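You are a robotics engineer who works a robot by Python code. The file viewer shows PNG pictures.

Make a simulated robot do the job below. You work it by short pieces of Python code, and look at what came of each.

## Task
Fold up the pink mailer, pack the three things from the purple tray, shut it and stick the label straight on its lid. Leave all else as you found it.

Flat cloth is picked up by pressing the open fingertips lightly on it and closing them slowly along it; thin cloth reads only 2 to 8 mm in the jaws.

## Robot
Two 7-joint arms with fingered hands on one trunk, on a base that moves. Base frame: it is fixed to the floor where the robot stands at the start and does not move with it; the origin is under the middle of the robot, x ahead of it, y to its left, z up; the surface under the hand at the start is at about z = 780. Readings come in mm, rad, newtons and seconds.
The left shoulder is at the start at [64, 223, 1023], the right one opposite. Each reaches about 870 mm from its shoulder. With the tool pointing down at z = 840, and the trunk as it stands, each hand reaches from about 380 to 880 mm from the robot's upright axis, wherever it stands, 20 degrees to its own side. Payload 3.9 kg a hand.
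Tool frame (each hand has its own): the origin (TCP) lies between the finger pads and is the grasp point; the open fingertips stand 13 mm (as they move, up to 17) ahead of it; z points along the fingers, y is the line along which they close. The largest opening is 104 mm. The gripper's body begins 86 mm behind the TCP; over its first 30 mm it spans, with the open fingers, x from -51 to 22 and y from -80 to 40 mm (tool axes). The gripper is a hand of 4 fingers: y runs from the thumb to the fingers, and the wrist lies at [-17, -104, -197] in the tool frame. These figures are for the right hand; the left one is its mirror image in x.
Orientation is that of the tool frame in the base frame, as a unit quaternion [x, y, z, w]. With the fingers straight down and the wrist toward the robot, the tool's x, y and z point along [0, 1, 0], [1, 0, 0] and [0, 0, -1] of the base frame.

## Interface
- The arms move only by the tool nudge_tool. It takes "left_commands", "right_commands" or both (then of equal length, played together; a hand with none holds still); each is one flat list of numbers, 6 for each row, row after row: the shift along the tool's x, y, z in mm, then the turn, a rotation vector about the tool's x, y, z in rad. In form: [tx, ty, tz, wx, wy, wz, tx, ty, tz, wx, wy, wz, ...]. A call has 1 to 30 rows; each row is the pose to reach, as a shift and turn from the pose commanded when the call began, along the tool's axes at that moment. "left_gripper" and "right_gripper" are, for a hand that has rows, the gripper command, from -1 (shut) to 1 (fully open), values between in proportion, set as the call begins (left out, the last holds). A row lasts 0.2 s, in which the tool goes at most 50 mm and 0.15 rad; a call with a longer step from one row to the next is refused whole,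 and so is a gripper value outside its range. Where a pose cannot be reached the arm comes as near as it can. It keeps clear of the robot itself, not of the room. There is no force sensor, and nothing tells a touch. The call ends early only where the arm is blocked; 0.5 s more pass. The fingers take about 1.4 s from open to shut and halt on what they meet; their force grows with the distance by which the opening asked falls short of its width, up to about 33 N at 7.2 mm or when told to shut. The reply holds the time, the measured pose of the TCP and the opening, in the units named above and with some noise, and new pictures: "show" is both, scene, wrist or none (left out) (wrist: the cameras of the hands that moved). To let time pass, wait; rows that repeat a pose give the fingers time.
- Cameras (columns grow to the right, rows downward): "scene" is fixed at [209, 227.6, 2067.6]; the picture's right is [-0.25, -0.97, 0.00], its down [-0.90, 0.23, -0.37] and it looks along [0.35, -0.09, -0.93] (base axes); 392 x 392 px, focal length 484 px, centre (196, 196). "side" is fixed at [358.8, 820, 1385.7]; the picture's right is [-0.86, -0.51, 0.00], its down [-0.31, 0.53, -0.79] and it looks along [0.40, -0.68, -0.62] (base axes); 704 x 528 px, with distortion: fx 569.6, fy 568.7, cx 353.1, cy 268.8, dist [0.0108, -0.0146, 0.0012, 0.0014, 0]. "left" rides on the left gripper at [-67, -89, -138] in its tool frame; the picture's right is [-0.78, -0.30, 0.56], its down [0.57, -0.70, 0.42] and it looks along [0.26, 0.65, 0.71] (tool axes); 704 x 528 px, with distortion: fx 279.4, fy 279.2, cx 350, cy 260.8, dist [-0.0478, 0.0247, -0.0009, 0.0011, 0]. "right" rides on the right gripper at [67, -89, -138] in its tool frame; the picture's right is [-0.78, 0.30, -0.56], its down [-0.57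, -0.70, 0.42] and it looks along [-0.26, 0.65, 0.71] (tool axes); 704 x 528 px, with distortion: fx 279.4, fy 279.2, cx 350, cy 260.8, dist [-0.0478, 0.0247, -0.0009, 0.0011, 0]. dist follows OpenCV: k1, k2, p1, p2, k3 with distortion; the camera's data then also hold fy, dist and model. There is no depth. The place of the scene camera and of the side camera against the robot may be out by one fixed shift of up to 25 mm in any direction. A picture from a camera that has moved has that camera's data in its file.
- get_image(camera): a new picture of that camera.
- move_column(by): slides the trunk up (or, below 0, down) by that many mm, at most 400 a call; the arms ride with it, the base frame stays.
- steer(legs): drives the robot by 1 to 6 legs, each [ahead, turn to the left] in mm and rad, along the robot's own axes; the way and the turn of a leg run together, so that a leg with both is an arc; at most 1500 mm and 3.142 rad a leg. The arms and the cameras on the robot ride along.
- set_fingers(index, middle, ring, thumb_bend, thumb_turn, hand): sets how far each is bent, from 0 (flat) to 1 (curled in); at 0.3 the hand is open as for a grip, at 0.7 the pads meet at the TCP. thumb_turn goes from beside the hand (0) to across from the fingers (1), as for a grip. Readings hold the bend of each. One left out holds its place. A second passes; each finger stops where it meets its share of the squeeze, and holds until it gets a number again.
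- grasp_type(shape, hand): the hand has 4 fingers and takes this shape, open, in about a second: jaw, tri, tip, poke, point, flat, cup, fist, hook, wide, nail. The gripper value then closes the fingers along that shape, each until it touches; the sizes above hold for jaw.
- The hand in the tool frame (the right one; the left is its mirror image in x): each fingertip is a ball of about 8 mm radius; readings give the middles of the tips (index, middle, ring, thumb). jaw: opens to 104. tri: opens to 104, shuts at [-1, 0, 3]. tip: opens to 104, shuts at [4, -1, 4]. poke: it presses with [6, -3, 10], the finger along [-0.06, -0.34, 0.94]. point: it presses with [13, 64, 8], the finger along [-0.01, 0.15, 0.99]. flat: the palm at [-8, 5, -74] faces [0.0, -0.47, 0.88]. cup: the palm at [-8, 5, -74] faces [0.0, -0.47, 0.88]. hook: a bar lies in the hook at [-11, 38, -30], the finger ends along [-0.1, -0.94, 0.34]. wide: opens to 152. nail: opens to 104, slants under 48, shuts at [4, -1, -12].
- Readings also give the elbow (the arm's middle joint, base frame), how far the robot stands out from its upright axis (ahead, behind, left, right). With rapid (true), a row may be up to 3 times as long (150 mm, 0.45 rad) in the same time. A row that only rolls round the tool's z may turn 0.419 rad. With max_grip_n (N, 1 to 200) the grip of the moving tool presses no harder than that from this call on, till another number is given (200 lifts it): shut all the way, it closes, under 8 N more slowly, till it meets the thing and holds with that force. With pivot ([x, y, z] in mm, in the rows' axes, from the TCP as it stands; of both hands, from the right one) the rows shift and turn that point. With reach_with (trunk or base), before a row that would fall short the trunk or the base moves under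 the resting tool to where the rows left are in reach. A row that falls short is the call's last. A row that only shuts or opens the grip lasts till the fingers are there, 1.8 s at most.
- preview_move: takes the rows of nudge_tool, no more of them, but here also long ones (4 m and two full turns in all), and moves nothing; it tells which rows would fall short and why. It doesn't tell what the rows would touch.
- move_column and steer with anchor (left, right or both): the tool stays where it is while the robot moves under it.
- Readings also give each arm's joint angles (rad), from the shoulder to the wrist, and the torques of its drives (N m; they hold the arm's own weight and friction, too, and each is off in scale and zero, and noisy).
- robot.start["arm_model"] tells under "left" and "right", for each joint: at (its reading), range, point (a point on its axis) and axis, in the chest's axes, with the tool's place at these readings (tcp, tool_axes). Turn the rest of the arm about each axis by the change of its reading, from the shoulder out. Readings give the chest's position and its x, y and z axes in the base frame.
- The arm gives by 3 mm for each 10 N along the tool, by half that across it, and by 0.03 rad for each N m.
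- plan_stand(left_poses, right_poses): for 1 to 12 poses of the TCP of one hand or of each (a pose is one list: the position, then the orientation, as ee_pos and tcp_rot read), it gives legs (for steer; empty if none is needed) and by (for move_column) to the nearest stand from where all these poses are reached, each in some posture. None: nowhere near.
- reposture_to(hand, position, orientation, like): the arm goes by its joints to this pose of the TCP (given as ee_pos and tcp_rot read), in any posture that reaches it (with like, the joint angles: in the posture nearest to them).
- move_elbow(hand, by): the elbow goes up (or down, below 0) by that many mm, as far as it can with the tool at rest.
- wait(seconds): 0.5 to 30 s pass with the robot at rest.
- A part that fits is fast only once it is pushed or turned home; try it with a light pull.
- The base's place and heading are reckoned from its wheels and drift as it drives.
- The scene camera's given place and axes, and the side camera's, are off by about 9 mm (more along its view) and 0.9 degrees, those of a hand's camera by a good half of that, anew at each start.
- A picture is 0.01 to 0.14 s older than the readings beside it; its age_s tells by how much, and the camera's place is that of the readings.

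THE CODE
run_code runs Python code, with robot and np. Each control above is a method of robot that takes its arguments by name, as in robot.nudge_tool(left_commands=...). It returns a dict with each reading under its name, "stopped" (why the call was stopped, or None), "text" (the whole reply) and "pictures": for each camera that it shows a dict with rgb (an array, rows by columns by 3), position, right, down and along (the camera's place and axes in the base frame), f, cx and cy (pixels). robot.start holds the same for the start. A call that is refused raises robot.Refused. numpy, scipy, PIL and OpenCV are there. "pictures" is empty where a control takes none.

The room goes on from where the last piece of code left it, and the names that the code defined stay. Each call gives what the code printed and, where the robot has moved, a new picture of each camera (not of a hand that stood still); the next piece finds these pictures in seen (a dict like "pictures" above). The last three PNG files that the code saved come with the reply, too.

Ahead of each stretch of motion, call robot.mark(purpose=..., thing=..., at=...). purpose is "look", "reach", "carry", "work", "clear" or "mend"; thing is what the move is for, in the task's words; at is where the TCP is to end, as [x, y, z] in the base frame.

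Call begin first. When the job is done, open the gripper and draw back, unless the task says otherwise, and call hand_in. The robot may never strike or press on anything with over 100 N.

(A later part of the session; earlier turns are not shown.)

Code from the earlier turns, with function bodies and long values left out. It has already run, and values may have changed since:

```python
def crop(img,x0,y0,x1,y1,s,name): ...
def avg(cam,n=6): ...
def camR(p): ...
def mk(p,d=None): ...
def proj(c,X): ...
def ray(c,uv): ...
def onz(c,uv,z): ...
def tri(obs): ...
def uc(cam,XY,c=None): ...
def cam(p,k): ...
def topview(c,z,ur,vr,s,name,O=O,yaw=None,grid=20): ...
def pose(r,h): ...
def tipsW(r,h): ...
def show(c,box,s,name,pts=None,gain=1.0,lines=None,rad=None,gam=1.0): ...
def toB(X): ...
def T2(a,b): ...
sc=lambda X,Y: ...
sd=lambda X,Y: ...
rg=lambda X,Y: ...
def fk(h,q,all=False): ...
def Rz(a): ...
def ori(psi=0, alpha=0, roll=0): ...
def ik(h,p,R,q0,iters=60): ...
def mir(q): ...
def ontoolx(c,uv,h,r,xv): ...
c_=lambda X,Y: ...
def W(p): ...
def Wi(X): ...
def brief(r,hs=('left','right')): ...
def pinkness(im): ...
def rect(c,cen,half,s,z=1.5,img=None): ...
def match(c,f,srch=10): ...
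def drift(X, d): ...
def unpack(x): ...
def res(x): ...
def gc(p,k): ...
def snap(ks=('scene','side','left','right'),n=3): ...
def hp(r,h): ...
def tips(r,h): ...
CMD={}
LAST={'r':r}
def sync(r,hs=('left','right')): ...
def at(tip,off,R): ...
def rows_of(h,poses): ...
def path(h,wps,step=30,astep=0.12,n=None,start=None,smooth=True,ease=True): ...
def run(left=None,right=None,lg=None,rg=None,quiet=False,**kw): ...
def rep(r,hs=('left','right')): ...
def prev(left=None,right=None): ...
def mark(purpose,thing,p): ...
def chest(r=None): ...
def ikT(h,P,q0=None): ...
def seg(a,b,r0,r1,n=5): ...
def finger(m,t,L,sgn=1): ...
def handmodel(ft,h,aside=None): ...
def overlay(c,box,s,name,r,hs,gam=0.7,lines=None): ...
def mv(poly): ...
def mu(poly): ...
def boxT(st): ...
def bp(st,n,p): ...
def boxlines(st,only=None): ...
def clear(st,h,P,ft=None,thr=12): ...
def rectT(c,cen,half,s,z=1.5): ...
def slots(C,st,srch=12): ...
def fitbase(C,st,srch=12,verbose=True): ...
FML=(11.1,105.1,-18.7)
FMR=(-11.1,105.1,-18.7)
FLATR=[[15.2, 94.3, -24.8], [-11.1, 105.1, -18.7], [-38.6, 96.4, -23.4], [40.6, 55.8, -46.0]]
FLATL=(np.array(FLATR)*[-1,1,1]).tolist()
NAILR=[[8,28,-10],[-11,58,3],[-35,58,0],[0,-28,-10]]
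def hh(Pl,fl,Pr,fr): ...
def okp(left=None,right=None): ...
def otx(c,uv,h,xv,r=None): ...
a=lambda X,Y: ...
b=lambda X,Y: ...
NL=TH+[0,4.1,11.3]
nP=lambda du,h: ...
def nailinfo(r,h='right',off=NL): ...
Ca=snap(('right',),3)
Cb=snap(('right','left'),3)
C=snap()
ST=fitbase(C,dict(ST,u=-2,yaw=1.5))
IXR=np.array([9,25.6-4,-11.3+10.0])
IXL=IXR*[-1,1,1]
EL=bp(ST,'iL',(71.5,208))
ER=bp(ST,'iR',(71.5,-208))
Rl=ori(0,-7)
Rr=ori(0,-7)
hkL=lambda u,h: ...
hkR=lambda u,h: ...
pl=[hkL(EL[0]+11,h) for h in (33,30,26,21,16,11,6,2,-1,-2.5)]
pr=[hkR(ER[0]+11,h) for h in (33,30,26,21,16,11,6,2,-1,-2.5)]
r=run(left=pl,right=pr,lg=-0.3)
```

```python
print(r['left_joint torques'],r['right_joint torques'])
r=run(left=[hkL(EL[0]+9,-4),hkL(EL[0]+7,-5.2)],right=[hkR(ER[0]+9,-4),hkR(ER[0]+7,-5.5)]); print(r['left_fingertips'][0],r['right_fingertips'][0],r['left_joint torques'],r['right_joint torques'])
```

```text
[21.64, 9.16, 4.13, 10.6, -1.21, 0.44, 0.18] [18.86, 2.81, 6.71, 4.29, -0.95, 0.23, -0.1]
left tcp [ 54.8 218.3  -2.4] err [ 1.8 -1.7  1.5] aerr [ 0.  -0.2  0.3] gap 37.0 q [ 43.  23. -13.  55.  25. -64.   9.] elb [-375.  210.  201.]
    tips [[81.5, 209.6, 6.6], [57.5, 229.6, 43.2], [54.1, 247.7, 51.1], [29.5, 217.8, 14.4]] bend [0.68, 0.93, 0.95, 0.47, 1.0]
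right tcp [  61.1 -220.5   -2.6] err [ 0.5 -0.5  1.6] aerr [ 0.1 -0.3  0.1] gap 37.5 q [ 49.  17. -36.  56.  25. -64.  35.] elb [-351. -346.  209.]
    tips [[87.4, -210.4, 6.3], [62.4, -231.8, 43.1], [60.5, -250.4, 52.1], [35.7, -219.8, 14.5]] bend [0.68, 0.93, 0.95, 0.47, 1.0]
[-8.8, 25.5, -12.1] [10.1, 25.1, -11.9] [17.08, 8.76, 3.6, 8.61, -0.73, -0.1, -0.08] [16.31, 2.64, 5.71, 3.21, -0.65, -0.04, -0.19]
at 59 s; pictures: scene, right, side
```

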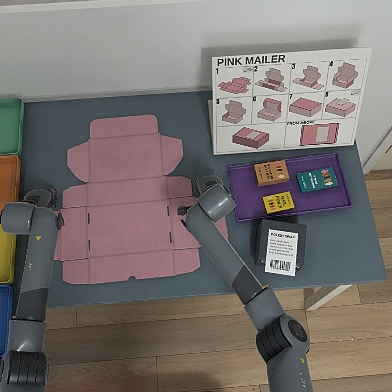

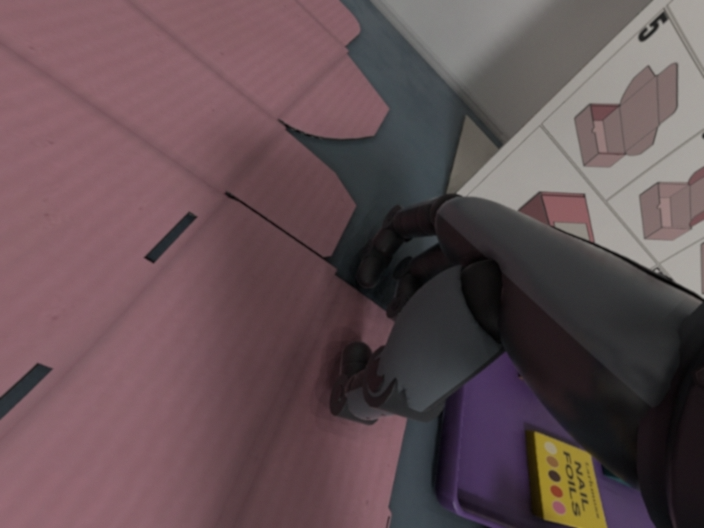

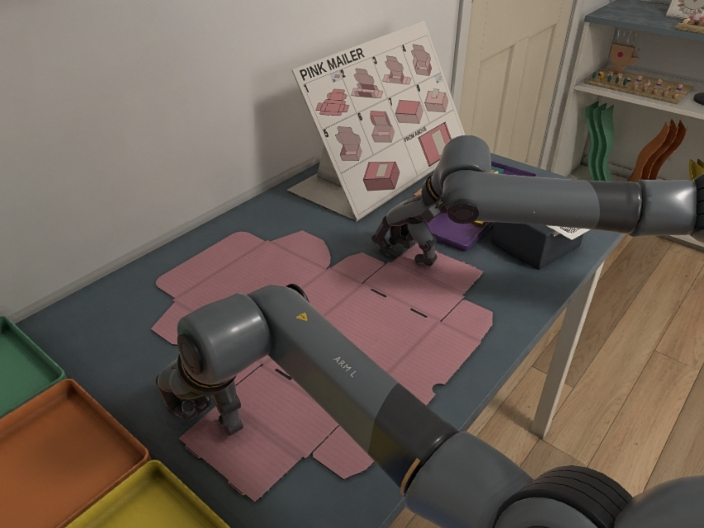

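```python
mark('work','pink mailer',hkR(-96,-5)[0])
pl=path('left',[hkL(66,-6),hkL(35,-6)],step=8,n=7); pr=path('right',[hkR(72,-5.5),hkR(35,-5.5)],step=8,n=7)
r=run(left=pl,right=pr)
C=snap(n=1); s2=fitbase(C,dict(ST,u=-36,yaw=0),srch=10)
if len(slots(C,s2,4))>=5:
    ST=s2; dd=-168-ST['u']; print(dd)
    r=run(left=path('left',[hkL(35+dd,-5.5)],n=11),right=path('right',[hkR(35+dd,-5)],n=11))
    C=snap(); ST=fitbase(C,dict(ST,u=-168))
```

```text
left tcp [ 14.2 219.6  -0.5] err [ 0.8 -0.4  4.2] aerr [ 0.  -0.4  0.1] gap 36.3 q [ 33.  24. -11.  71.  23. -70.  11.] elb [-415.  229.  167.]
    tips [[41.4, 211.5, 9.3], [16.8, 230.8, 45.1], [13.5, 248.9, 53.0], [-11.2, 219.1, 16.2]] bend [0.67, 0.93, 0.95, 0.47, 1.0]
right tcp [  13.6 -219.7   -0.8] err [0.2 0.3 3.4] aerr [ 0.  -0.4  0.1] gap 37.3 q [ 40.  21. -36.  74.  21. -71.  39.] elb [-387. -379.  180.]
    tips [[39.9, -209.6, 8.1], [14.8, -230.9, 45.0], [13.0, -249.5, 53.9], [-11.8, -219.0, 16.2]] bend [0.67, 0.93, 0.95, 0.47, 1.0]
base [-36.5   1.7  -0.3] [('scene', [0.5, -0.2]), ('scene', [-0.0, -0.2]), ('scene', [0.5, 0.2]), ('scene', [0.5, -0.3]), ('side', [-0.0, 0.3]), ('side', [0.5, 0.2]), ('left', [-2.0, -0.2]), ('right', [-1.0, 0.3])]
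-131.4740838742316
left tcp [-115.9  219.8   -1.1] err [ 2.2 -0.2  3.1] aerr [ 0.  -0.6  0.2] gap 36.6 q [  8.  25.  -6. 105.  20. -78.  14.] elb [-530.  247.  116.]
    tips [[-88.7, 211.8, 8.8], [-113.4, 231.1, 44.5], [-116.8, 249.1, 52.5], [-141.3, 219.3, 15.5]] bend [0.68, 0.93, 0.95, 0.47, 1.0]
right tcp [-118.8 -219.8   -1.7] err [-0.8  0.2  2. ] aerr [ 0.1 -0.7  0.2] gap 37.4 q [ 18.  27. -36. 107.  12. -81.  45.] elb [-483. -428.  130.]
    tips [[-92.6, -209.6, 7.4], [-117.9, -231.0, 44.1], [-119.8, -249.6, 53.0], [-144.4, -219.1, 15.2]] bend [0.68, 0.93, 0.95, 0.47, 1.0]
base [-168.4    2.2   -0.5] [('scene', [1.1, -0.3]), ('scene', [0.1, -0.8]), ('scene', [0.1, -0.4]), ('side', [0.6, 0.2]), ('side', [0.1, 0.6]), ('left', [-1.4, 0.2]), ('right', [-2.4, 0.2])]
at 63 s; pictures: scene, right, left, side
```

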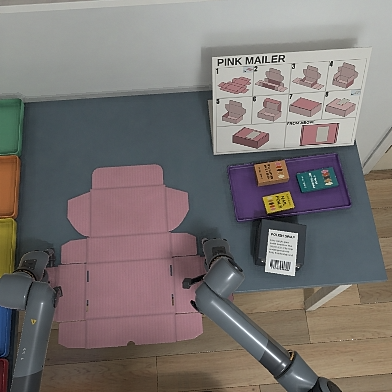

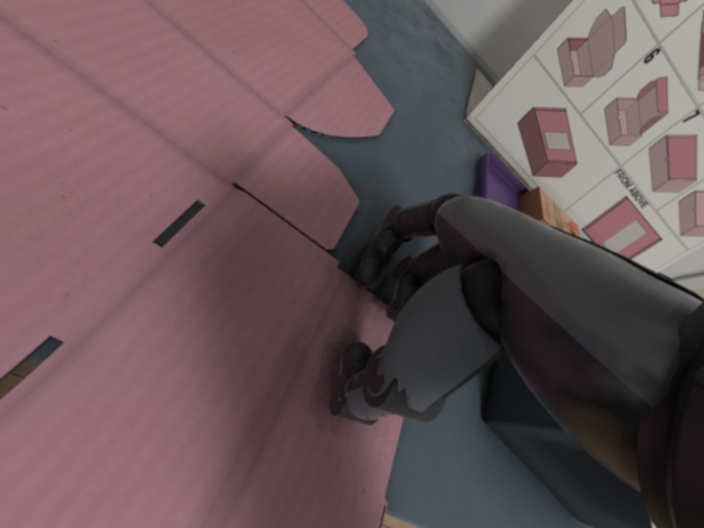

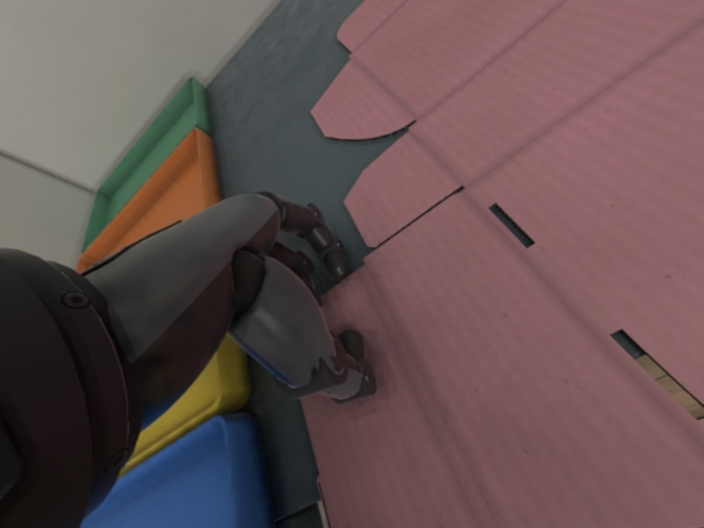

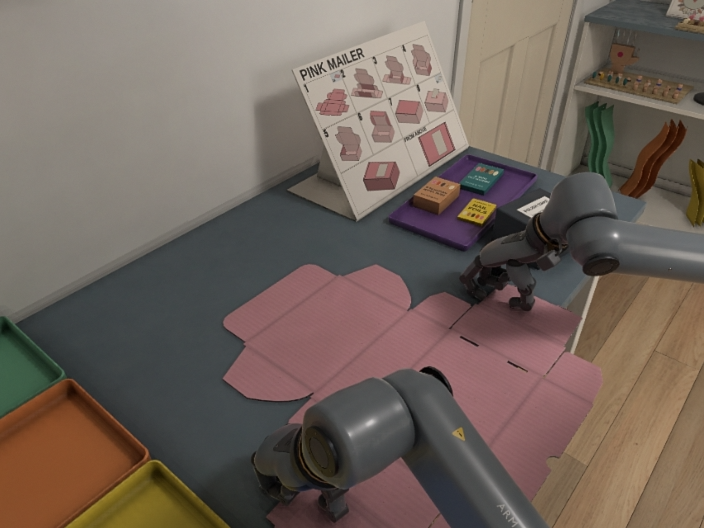

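```python
THR=np.array(FLATR[3]); IFR=np.array(FLATR[0]); THL=np.array(FLATL[3]); IFL=np.array(FLATL[0])
Rh=ori(-15,-12); sp=np.array([ST['u']-62,2,0.])
Pl=at(sp+[0,0,48],FML,Rh); Rr=ori(78,3); Pr=at((52,-205,48),IFR,Rr)
print(Pl[0],Pr[0])
pl=path('left',[(CMD['left'][0]+[4,0,18],CMD['left'][1]),(np.array([-200,150,55.]),ori(-6,-9)),Pl],step=30,n=14)
pr=path('right',[(CMD['right'][0]+[5,0,18],CMD['right'][1]),(np.array([-50,-235,55.]),ori(35,-3)),Pr],step=30,n=14)
print([clear(ST,'right',P,NAILR,20) for P in pr[2:]])
print([(P[0]+P[1]@np.array([0,-27,-13])).round().tolist() for P in pr[-3:]])
if okp(left=pl,right=pr):
    mark('reach','back wall of the pink mailer',Pr[0])
    r=run(left=pl,right=pr,quiet=True)
    r=robot.grasp_type(shape='flat',hand='left'); r=robot.grasp_type(shape='flat',hand='right'); LAST['r']=r
    pl=[at(sp+[0,0,h],FML,Rh) for h in (42,32,22,14,9,6,4,2,0,-1)]
    mark('work','pink mailer',pl[-1][0])
    r=run(left=pl); print(r['right_fingertips'])
```

```text
[-336.3   18.9   51.6] [  47.6 -299.    18.3]
[{'table': (16.7, 'm11')}, {}, {}, {}, {}, {}, {}, {}, {}, {}, {'table': (17.8, 'm11')}, {'table': (10.3, 'm11')}]
[[15.0, -306.0, 46.0], [29.0, -316.0, 38.0], [42.0, -326.0, 30.0]]
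PREVIEW right hand would fall short: row 14 (row 14: the arm is stretched; short by 10.0 mm and 0.035 rad; the last pose is in reach with the trunk moved by -50.0 mm; with reach_with the robot looks for a place from which the rows are in reach)
left fingertips at the last pose, as now bent (base frame): [[358.0, 340.0, 838.0], [348.0, 367.0, 877.0], [354.0, 385.0, 886.0], [316.0, 368.0, 851.0]]
right fingertips at the last pose, as now bent (base frame): [[663.0, 9.0, 811.0], [671.0, -27.0, 844.0], [688.0, -38.0, 852.0], [652.0, -43.0, 811.0]]
at 63 s; pictures: scene, side
```

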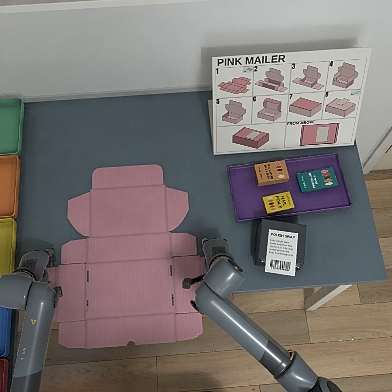

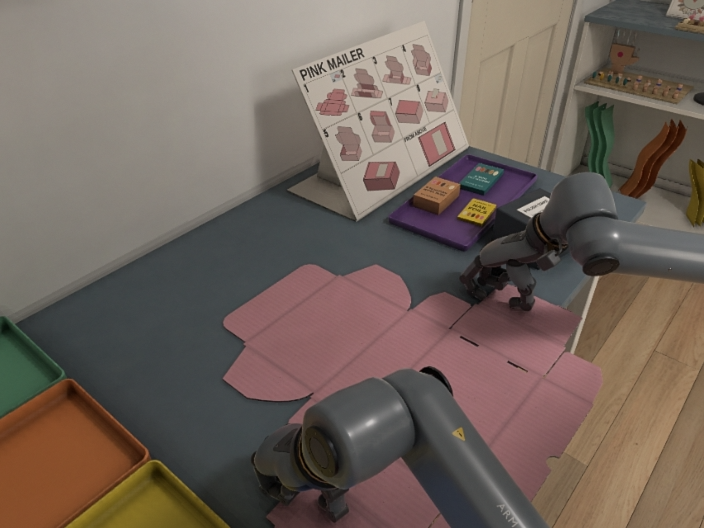

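```python
Rr=ori(55,0); Pr=at((50,-205,66),IFR,Rr); print(Pr[0])
pl=path('left',[(CMD['left'][0]+[4,0,18],CMD['left'][1]),(np.array([-200,150,55.]),ori(-6,-9)),Pl],step=30,n=13)
pr=path('right',[(CMD['right'][0]+[5,0,18],CMD['right'][1]),(np.array([-65,-235,45.]),ori(25,-3)),Pr],step=30,n=13)
if okp(left=pl,right=pr+[at((50,-205,12),IFR,Rr),at((50,-112,12),IFR,Rr)]):
    mark('reach','back wall of the pink mailer',Pr[0])
    r=run(left=pl,right=pr,quiet=True)
    r=robot.grasp_type(shape='flat',hand='left'); r=robot.grasp_type(shape='flat',hand='right'); LAST['r']=r
    pl=[at(sp+[0,0,h],FML,Rh) for h in (42,32,22,14,9,6,4,2,0,-1)]
    pr=path('right',[at((50,-200,20),IFR,Rr)],n=10)
    mark('work','pink mailer',pl[-1][0])
    r=run(left=pl,right=pr); print(r['right_fingertips'])
```

```text
[   8.4 -291.    41.2]
left tcp [-336.    18.6    4.5] err [ 0.2 -0.3  1.9] aerr [-0.  -0.6  0.1] gap 95.8 q [-19.  17. -39. 139.  -7. -89.  20.] elb [-687.  195.  101.]
    tips [[-245.6, -21.9, 9.1], [-229.2, 1.8, 2.0], [-230.1, 30.2, 8.7], [-284.2, -37.8, 39.9]] bend [0.0, 0.0, 0.0, 0.7, 0.0]
right tcp [   9.2 -286.6   -2.7] err [ 0.8 -0.7  2.1] aerr [-0.1  0.  -0.2] gap 96.0 q [ 41.  33. -29.  69.  68. -64. -37.] elb [-387. -435.  208.]
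    tips [[50.4, -198.9, 22.1], [79.0, -206.7, 16.4], [97.0, -229.5, 21.6], [8.0, -216.8, 43.6]] bend [0.01, 0.0, 0.0, 0.33, 0.01]
[[16.9, 95.4, -25.0], [-11.0, 105.5, -19.3], [-38.8, 97.3, -24.5], [41.2, 56.3, -46.4]]
at 70 s; pictures: scene, right, left, side
```

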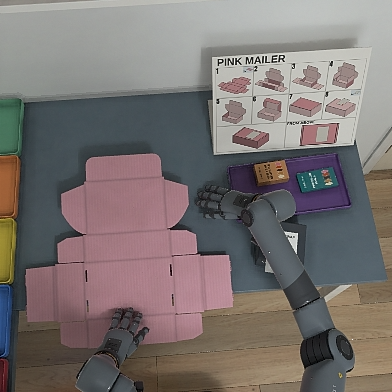

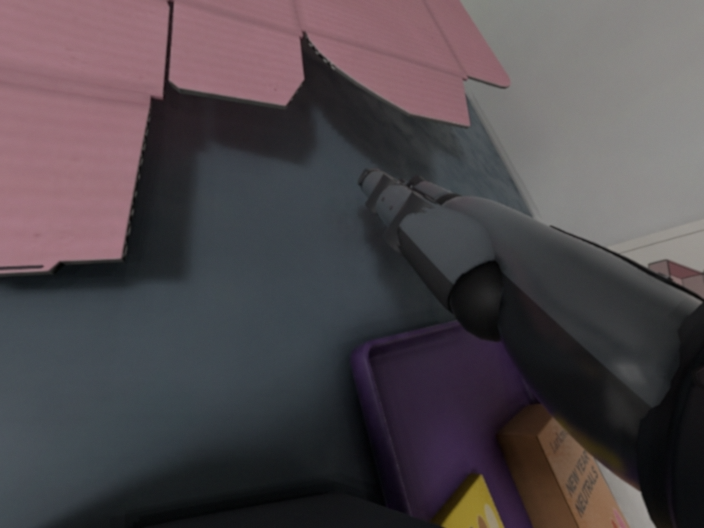

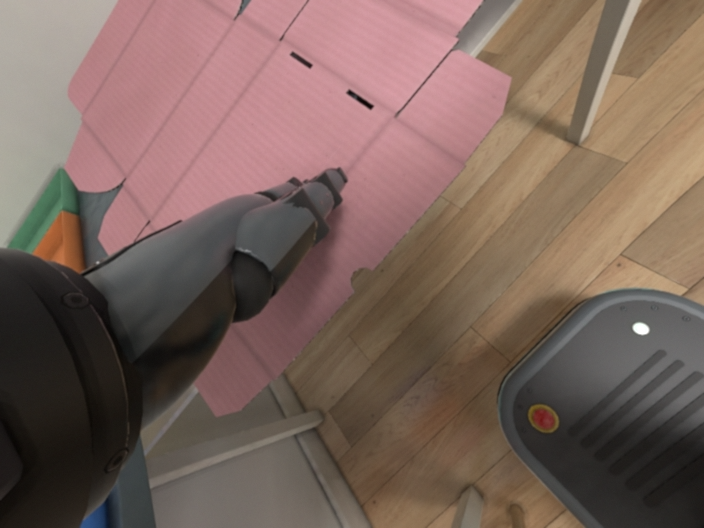

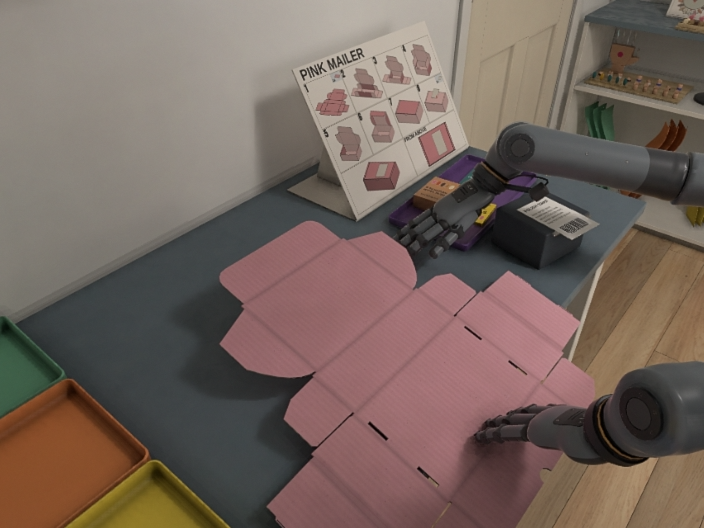

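```python
def now():
    r=robot.get_image(camera='scene'); 
    if 'left_ee_pos' in r: LAST['r']=r
    return LAST['r']
r=now(); rep(r)
C=snap()
def triT(obs): return tri([(C[k],np.array(p,float)) for k,p in obs])
print(triT([('side',(381,231)),('right',(470,126)),('scene',(188,186))]),triT([('side',(219,344)),('scene',(62,193.5))]))
st=dict(ST,tilt=13)
show(C['side'],(200,200,620,528),3,'a.png',lines=boxlines(st))
show(C['scene'],(10,130,290,360),5,'b.png',lines=boxlines(st))
```

```text
left tcp [-336.    18.6    4.5] err [ 0.2 -0.3  1.9] aerr [-0.  -0.6  0.1] gap 95.8 q [-19.  17. -39. 139.  -7. -89.  20.] elb [-687.  195.  101.]
    tips [[-245.6, -21.9, 9.1], [-229.2, 1.8, 2.0], [-230.1, 30.2, 8.7], [-284.2, -37.8, 39.9]] bend [0.0, 0.0, 0.0, 0.7, 0.0]
right tcp [   9.2 -286.6   -2.7] err [ 0.8 -0.7  2.1] aerr [-0.1  0.  -0.2] gap 96.0 q [ 41.  33. -29.  69.  68. -64. -37.] elb [-387. -435.  208.]
    tips [[50.4, -198.9, 22.1], [79.0, -206.7, 16.4], [97.0, -229.5, 21.6], [8.0, -216.8, 43.6]] bend [0.01, 0.0, 0.0, 0.33, 0.01]
(array([  82.7, -171. ,   77.4]), [0.8, 2.3, 0.5]) (array([ 87.2, 170.5,  74.4]), [0.4, 0.2])
at 70 s; pictures: a.png, b.png
```

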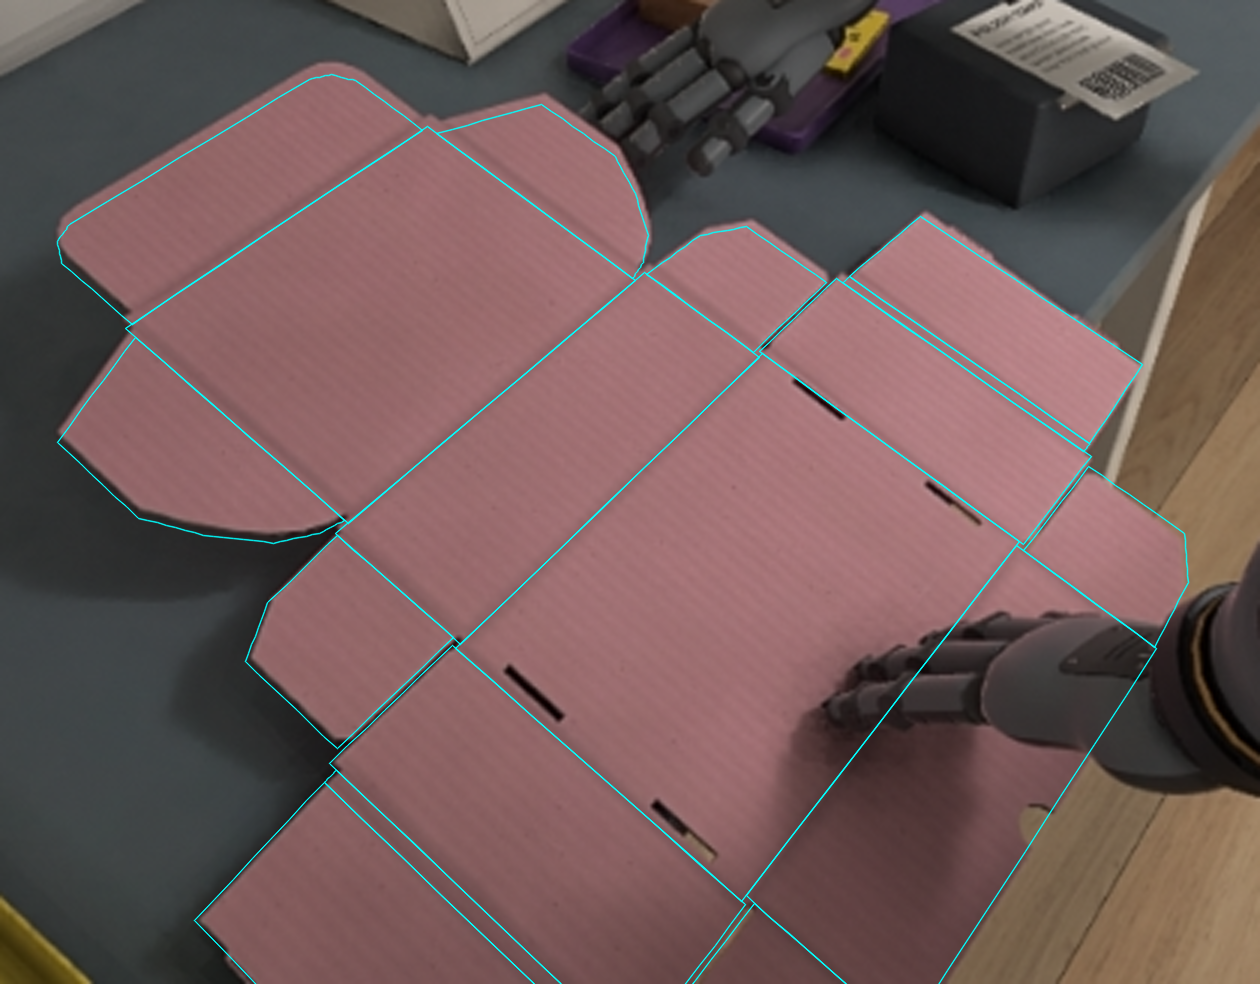

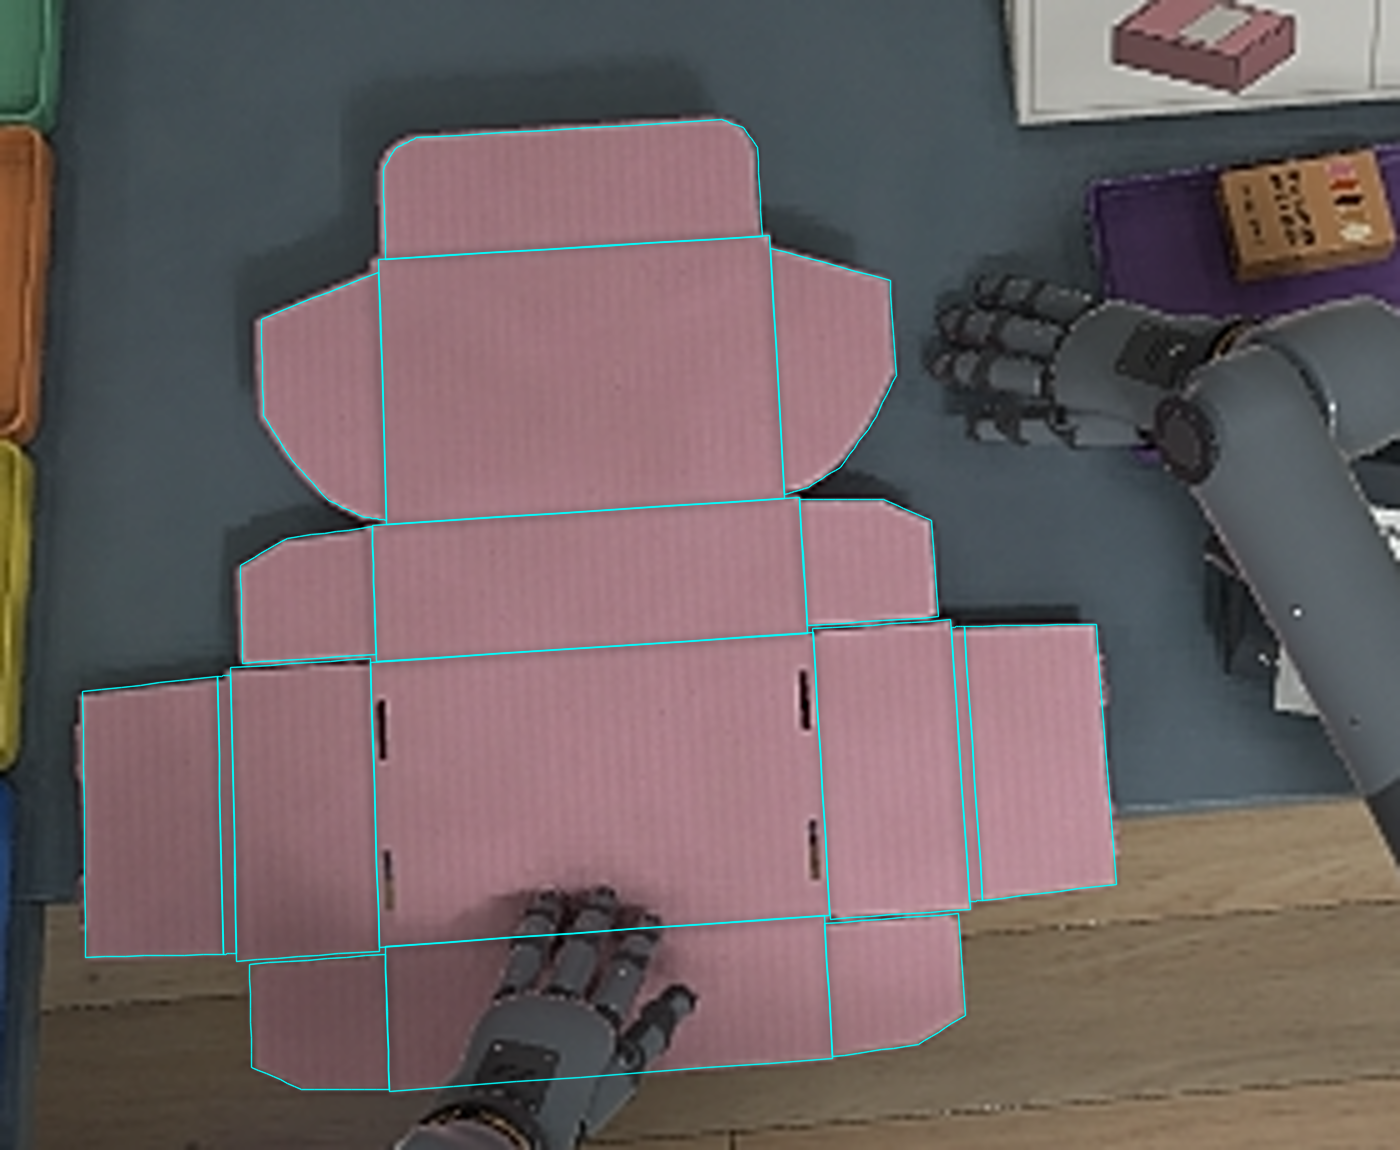

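```python
st=dict(ST,tilt=14.7)
pr=path('right',[at((50,-180,16),IFR,Rr),at((50,-132,16),IFR,ori(58,0))],step=15)
print([clear(st,'right',P,FLATR,8) for P in pr[-3:]])
Rh2=ori(-15,-8); hold=np.array([ST['u']+25,2,0])
pl=path('left',[at(sp+[1,0,12],FML,Rh),at(sp+[14,0,28],FML,Rh),at(hold+[-22,0,38],FML,Rh2),at(hold+[0,0,25],FML,Rh2)],step=12)+[at(hold+[0,0,h],FML,Rh2) for h in (19,13,8,4,2.5)]
def induced(P,key='B',st=None,rng=np.arange(0,150,1.),h='right',ft=FLATR,pan=('B','lid','dR','eBR')):
    for t in rng[::-1]:
        c=clear(dict(st or ST,**{key:t}),h,P,ft,0.0)
        c={k:v for k,v in c.items() if k in pan}
        if c: return t+1,c
print(induced(pr[-1],rng=np.arange(0,60,2.)))
if okp(right=pr) and okp(left=pl):
    mark('reach','back wall of the pink mailer',pr[-1][0]); r=run(right=pr)
    mark('work','floor of the pink mailer',pl[-1][0]); r=run(left=pl)
```

```text
[{'dR': (7.7, 'i4', 'out'), 'table': (1.9, 'm11')}, {'dR': (1.8, 'i3', 'out'), 'table': (1.9, 'm11')}, {'dR': (-3.3, 'i3', 'out'), 'table': (1.9, 'm11')}]
(np.float64(29.0), {'dR': (-2.7, 'i2', 'out')})
right tcp [  14.1 -219.2   -9.3] err [ 1.2  0.8 -0.5] aerr [-0.2  0.  -0.2] gap 96.0 q [ 45.  27. -32.  66.  65. -62. -35.] elb [-366. -401.  209.]
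    tips [[50.7, -129.4, 15.3], [79.7, -135.8, 9.6], [98.8, -157.5, 14.9], [9.3, -149.4, 36.8]] bend [0.01, 0.0, 0.0, 0.33, 0.01]
left tcp [-248.5   18.2    1. ] err [ 0.8 -0.7  2.4] aerr [ 0.1 -0.8 -0. ] gap 95.8 q [ -7.  13. -32. 127.  -1. -86.  18.] elb [-620.  183.   89.]
    tips [[-158.7, -22.4, 12.6], [-139.7, 0.7, 8.5], [-143.1, 29.7, 12.5], [-199.4, -37.8, 40.8]] bend [0.0, 0.0, 0.0, 0.7, 0.0]
at 76 s; pictures: scene, right, left, side
```

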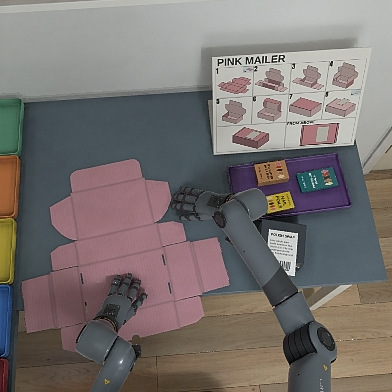

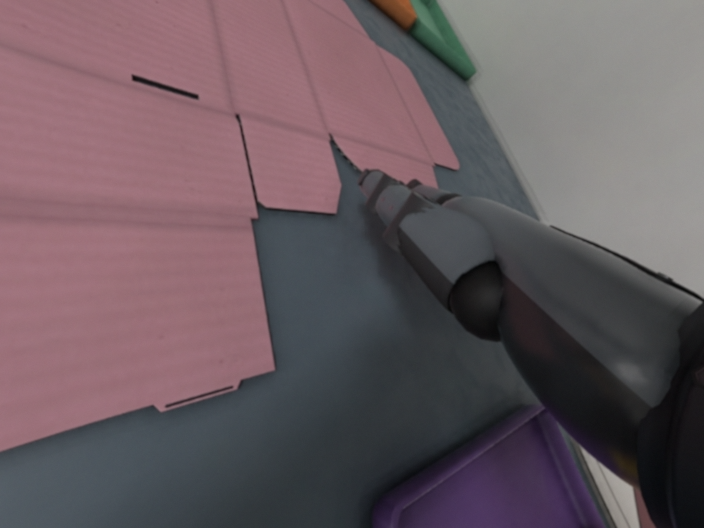

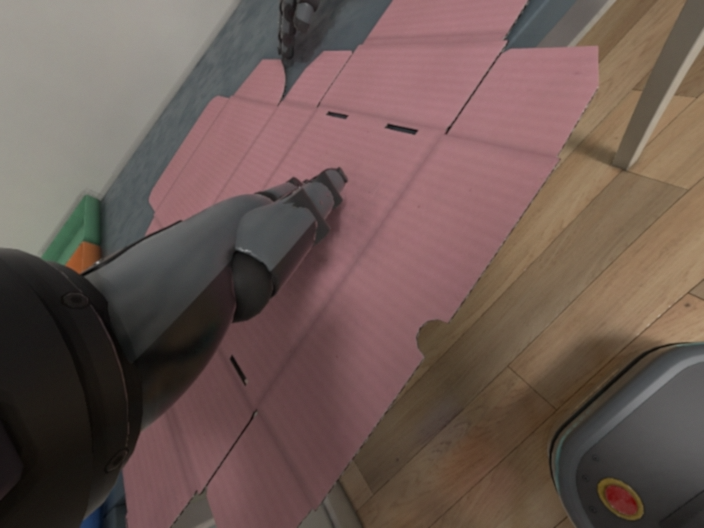

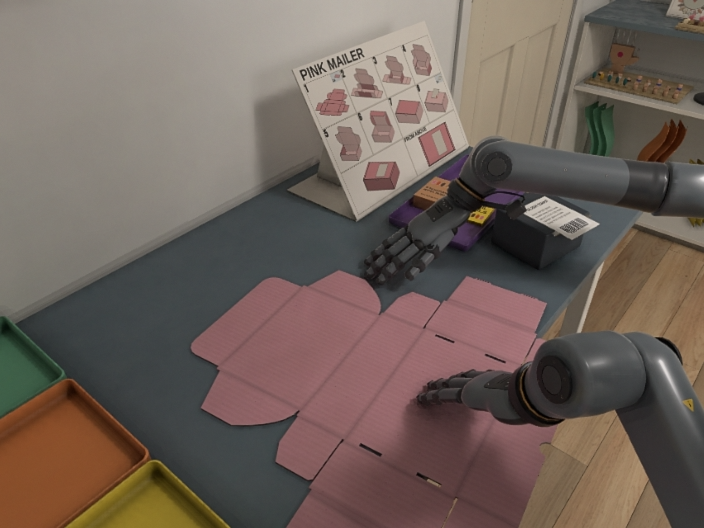

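```python
C=snap()
a1=onz(C['side'],(370,449),1.5); a2=onz(C['side'],(444,339),1.5); print(a1,a2)
yw=np.degrees(np.arctan2(-(a1-a2)[0],(a1-a2)[1])); cen=(a1+a2)/2-Rz(yw)@[39.3,0,0]
ST=fitbase(C,dict(ST,u=cen[0],v=cen[1],yaw=yw)); ST=fitbase(C,ST,6)
show(C['side'],(170,220,620,528),3,'a.png',lines=boxlines(ST))
show(C['scene'],(0,130,280,370),5,'b.png',lines=boxlines(ST))
print(bp(ST,'iL',(68,273)),bp(ST,'iL',(-68,273)),bp(ST,'iR',(-68,-270)),bp(ST,'iR',(-72,-200)))
```

```text
[-133.1  129.2    1.5] [-99.4 -90.4   1.5]
base [-154.2   12.9    8.5] [('scene', [0.5, -0.4]), ('side', [1.5, -0.2]), ('side', [1.0, 0.1]), ('left', [-1.5, 0.8]), ('left', [-0.2, 1.2]), ('right', [-2.0, -1.2])]
base [-154.2   12.9    8.6] [('scene', [0.2, -0.5]), ('side', [1.6, -0.4]), ('side', [1.2, 0.0]), ('left', [-1.4, 1.1]), ('left', [-0.2, 1.0]), ('right', [-1.4, -0.9])]
[-127.7  293.     0.8] [-262.2  272.7    0.8] [-181.1 -264.2    0.8] [-195.5 -195.6    0.8]
at 76 s; pictures: a.png, b.png
```

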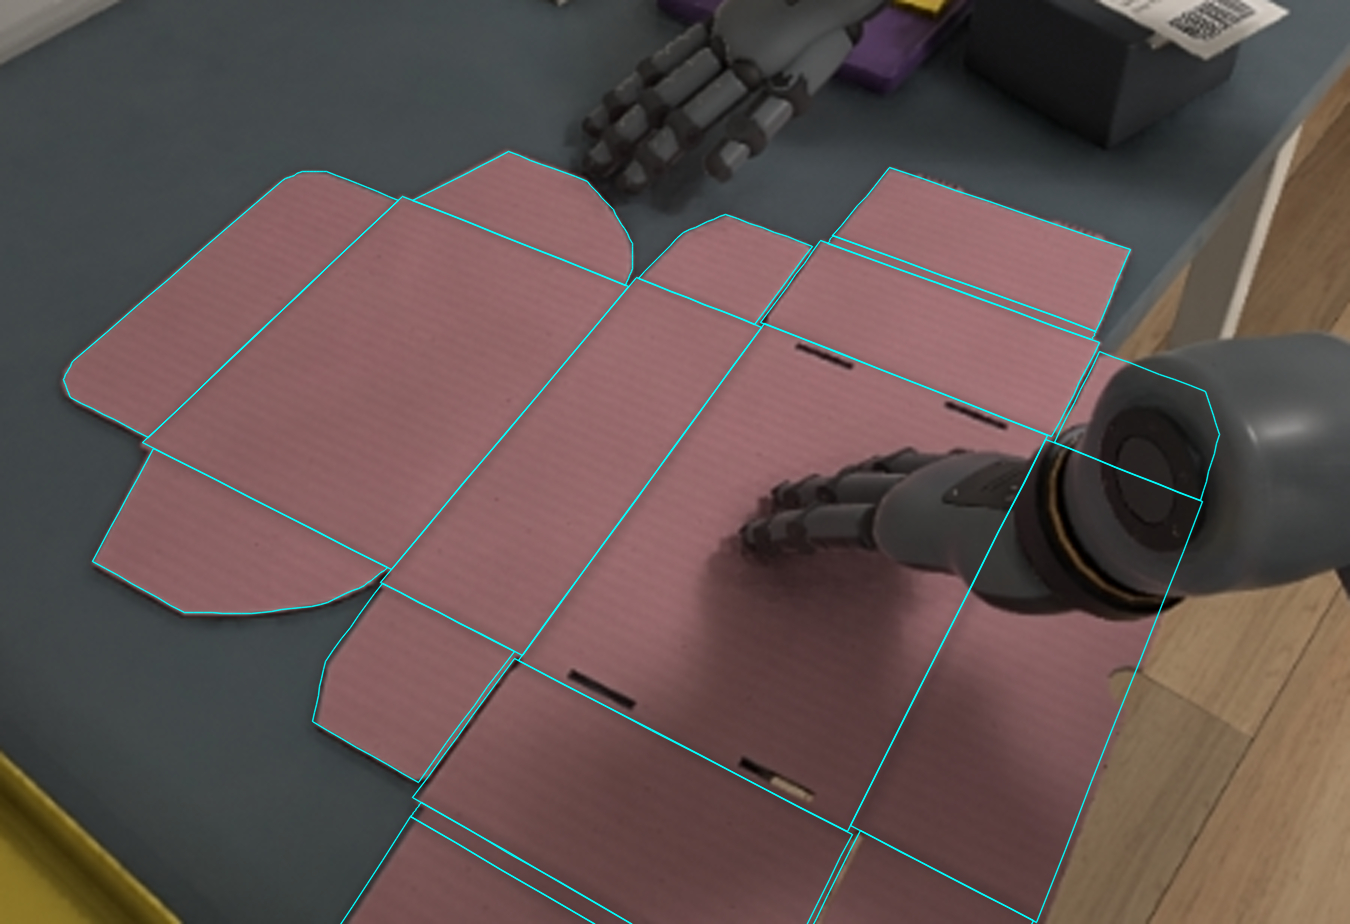

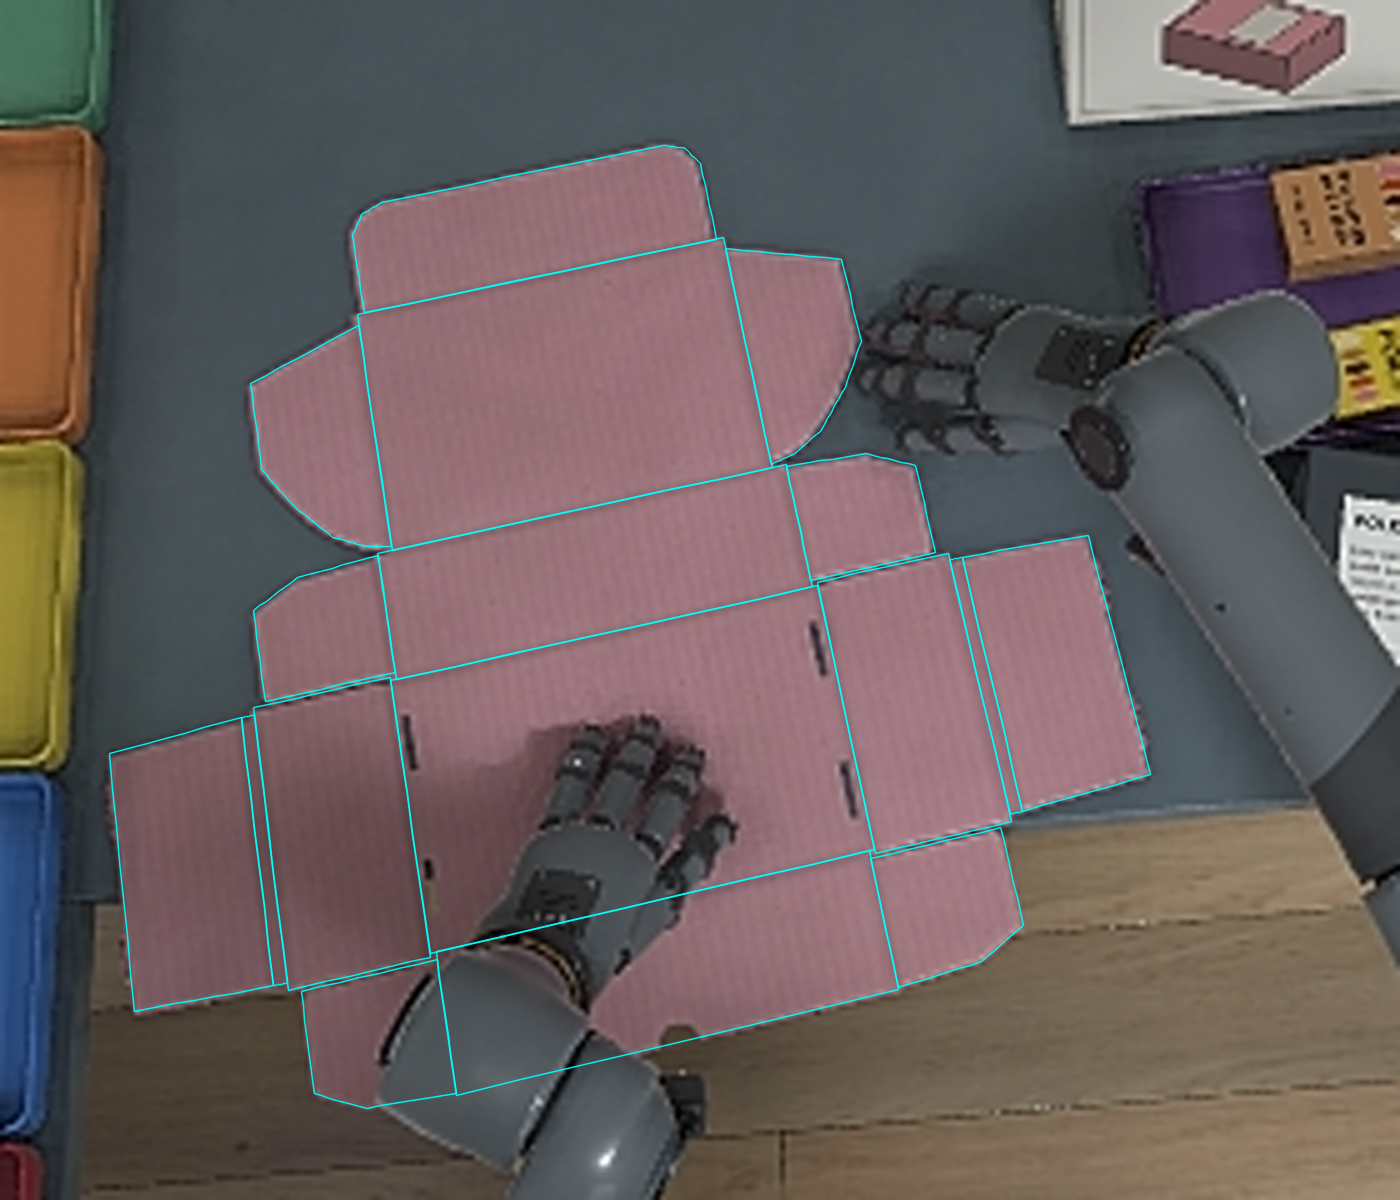

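```python
E=bp(ST,'iR',(70,-240)); print(E)
Rr=ori(12,-18); fp=lambda u,v,h:at((u,v,h),FMR,Rr)
pr=path('right',[at((70,-160,35),FMR,ori(50,-3)),fp(E[0]+22,E[1],30),fp(E[0]+14,E[1],12)],step=20)+[fp(E[0]+12,E[1],7),fp(E[0]+10,E[1],4.5)]
TIPL=[[-10,48,4],[11,-4,-45],[30,-7,-54],[-6,-48,3]]
Rl=ori(0,0); Pl=(np.array([-185,12,45.]),Rl)
pl=path('left',[(CMD['left'][0]+[0,0,22],CMD['left'][1]),Pl],n=8)
print([clear(ST,'right',P,FLATR,6) for P in pr[-4:]], min(hh(pl[-1],FLATL,P,FLATR) for P in pr))
if okp(left=pl,right=pr):
    mark('mend','pink mailer',fp(-93,-226,5)[0])
    r=run(left=pl,right=pr)
    r=run(right=path('right',[fp(-82,-223,4.5)],step=7))
    C=snap(n=2); ST=fitbase(C,dict(ST,u=-164,v=16,yaw=2.5),14)
```

```text
[ -49.2 -213.9    0.8]
[{}, {'table': (4.0, 'm11')}, {'iR': (4.7, 'm11', 'in'), 'table': (-1.0, 'm11')}, {'iR': (1.8, 'm11', 'in'), 'table': (-3.5, 'm11')}] (94, 'cam', 'cam')
left tcp [-182.8   12.6   42.6] err [ 2.2  0.6 -2.4] aerr [ 0.2 -0.1 -0.2] gap 95.8 q [  3.  13. -33. 122.  -9. -87.  34.] elb [-562.  175.   88.]
    tips [[-87.9, -3.6, 66.5], [-80.8, 23.4, 58.1], [-86.1, 50.7, 66.6], [-126.7, -28.9, 90.1]] bend [0.0, 0.01, 0.0, 0.7, 0.0]
right tcp [-145.  -224.9   19.1] err [-0.1  0.1 -0.1] aerr [ 0.2 -0.2  0.3] gap 0.0 q [ 24.  34. -36. 110.  32. -90.  36.] elb [-457. -452.  161.]
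    tips [[-52.8, -187.0, 13.0], [-36.7, -212.7, 7.4], [-38.8, -241.5, 12.7], [-87.5, -170.3, 46.2]] bend [0.0, 0.0, 0.0, 0.33, 0.01]
right tcp [-187.4 -233.8   19.8] err [0.4 0.3 0.6] aerr [ 0.2 -0.4  0.2] gap 0.0 q [ 17.  37. -35. 119.  30. -91.  38.] elb [-488. -471.  150.]
    tips [[-95.2, -196.0, 14.0], [-80.9, -222.1, 5.4], [-81.3, -250.5, 13.7], [-129.9, -179.3, 47.1]] bend [0.0, 0.0, 0.0, 0.33, 0.01]
base [-168.7   16.7    2.8] [('scene', [1.1, -0.1]), ('scene', [1.4, -0.6]), ('scene', [0.1, -0.1]), ('scene', [0.4, -0.5]), ('side', [1.1, 0.4]), ('left', [-0.9, 0.4]), ('left', [-0.1, -0.1]), ('left', [-1.4, -0.1]), ('left', [-0.6, -0.5]), ('right', [-0.1, 0.9]), ('right', [-0.6, 0.5])]
at 81 s; pictures: scene, right, left, side
```

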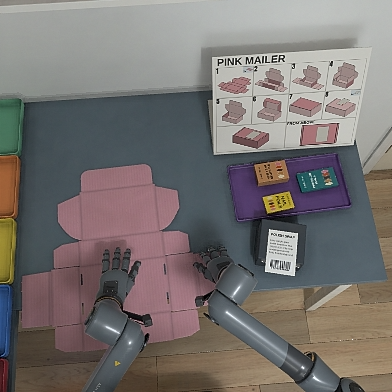

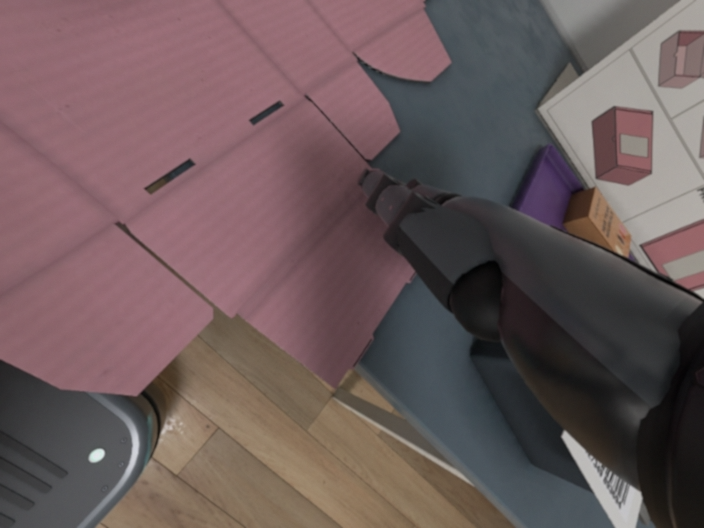

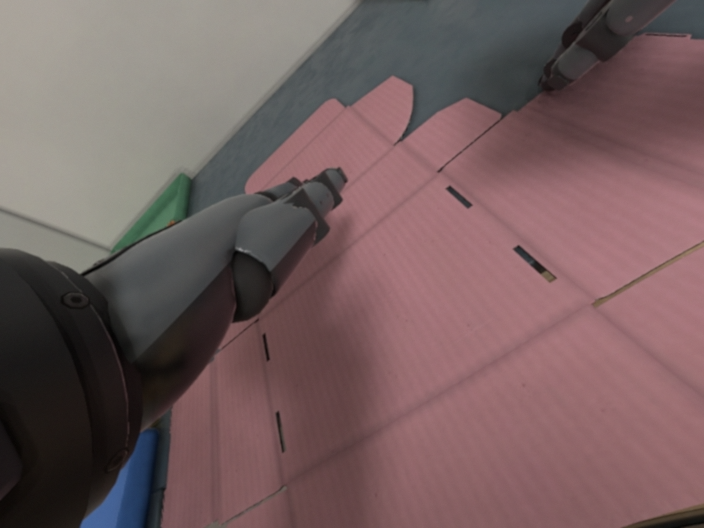

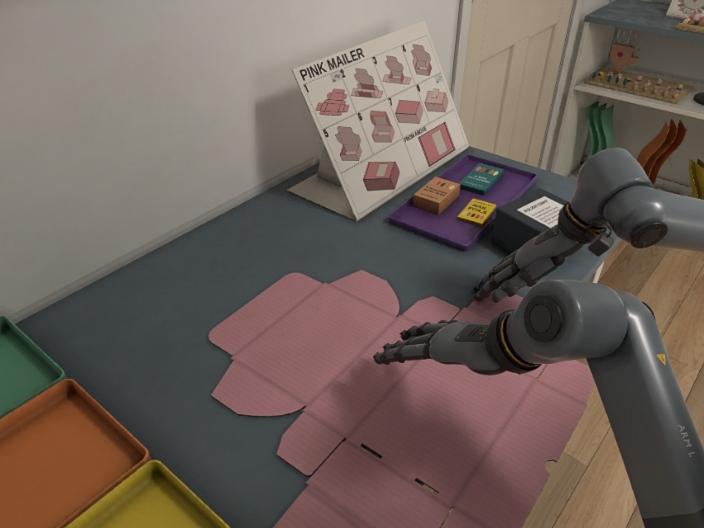

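```python
Rr2=ori(57,0)
pr=[fp(-86,-223.5,4.5),fp(-89,-224,4.5),fp(-87,-224,10)]+path('right',[fp(-70,-222,34),at((20,-195,36),IFR,ori(45,-4)),at((57,-182,20),IFR,Rr2)],step=22,start=fp(-87,-224,10))
if okp(right=pr):
    mark('mend','pink mailer',pr[-1][0]); r=run(right=pr)
    r=robot.grasp_type(shape='tip',hand='left'); LAST['r']=r
    C=snap(n=2); ST=fitbase(C,dict(ST,u=-171,yaw=1.8),8)
    Pl=(np.array([ST['u']-15,ST['v']+4,24.]),ori(ST['yaw'],0))
    mark('reach','floor of the pink mailer',Pl[0]-[0,0,14])
    r=run(left=path('left',[Pl],n=5),lg=0.54); print(r['left_fingertips'])
```

```text
right tcp [  19.6 -267.4   -5.1] err [ 1.2  2.  -0.3] aerr [0.  0.1 0.1] gap 0.0 q [ 44.  31. -30.  64.  69. -63. -40.] elb [-375. -422.  215.]
    tips [[56.7, -177.9, 18.9], [86.4, -184.5, 13.2], [105.0, -206.8, 19.3], [15.6, -197.7, 41.3]] bend [0.0, 0.0, 0.0, 0.33, 0.01]
base [-171.7   17.4    1.7] [('scene', [0.5, 0.1]), ('scene', [0.6, 0.1]), ('scene', [-0.0, -0.7]), ('scene', [0.5, -0.3]), ('side', [1.0, 0.6]), ('left', [-0.4, 0.1]), ('left', [-1.5, 0.3]), ('left', [-1.5, -0.3])]
left tcp [-185.1   23.1   24.3] err [1.6 1.8 0.3] aerr [ 0.2  0.1 -0.3] gap 77.3 q [  1.  13. -32. 121. -10. -84.  36.] elb [-577.  181.   87.]
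    tips [[-138.7, 13.5, 21.6], [-188.3, 34.1, 69.3], [-192.7, 53.3, 79.0], [-234.0, 22.1, 20.9]] bend [0.4, 0.93, 0.95, 0.4, 0.99]
[[-10.8, 46.2, 2.6], [11.2, -3.0, -44.9], [30.6, -6.9, -54.6], [0.2, -48.9, 3.5]]
at 88 s; pictures: scene, right, left, side
```

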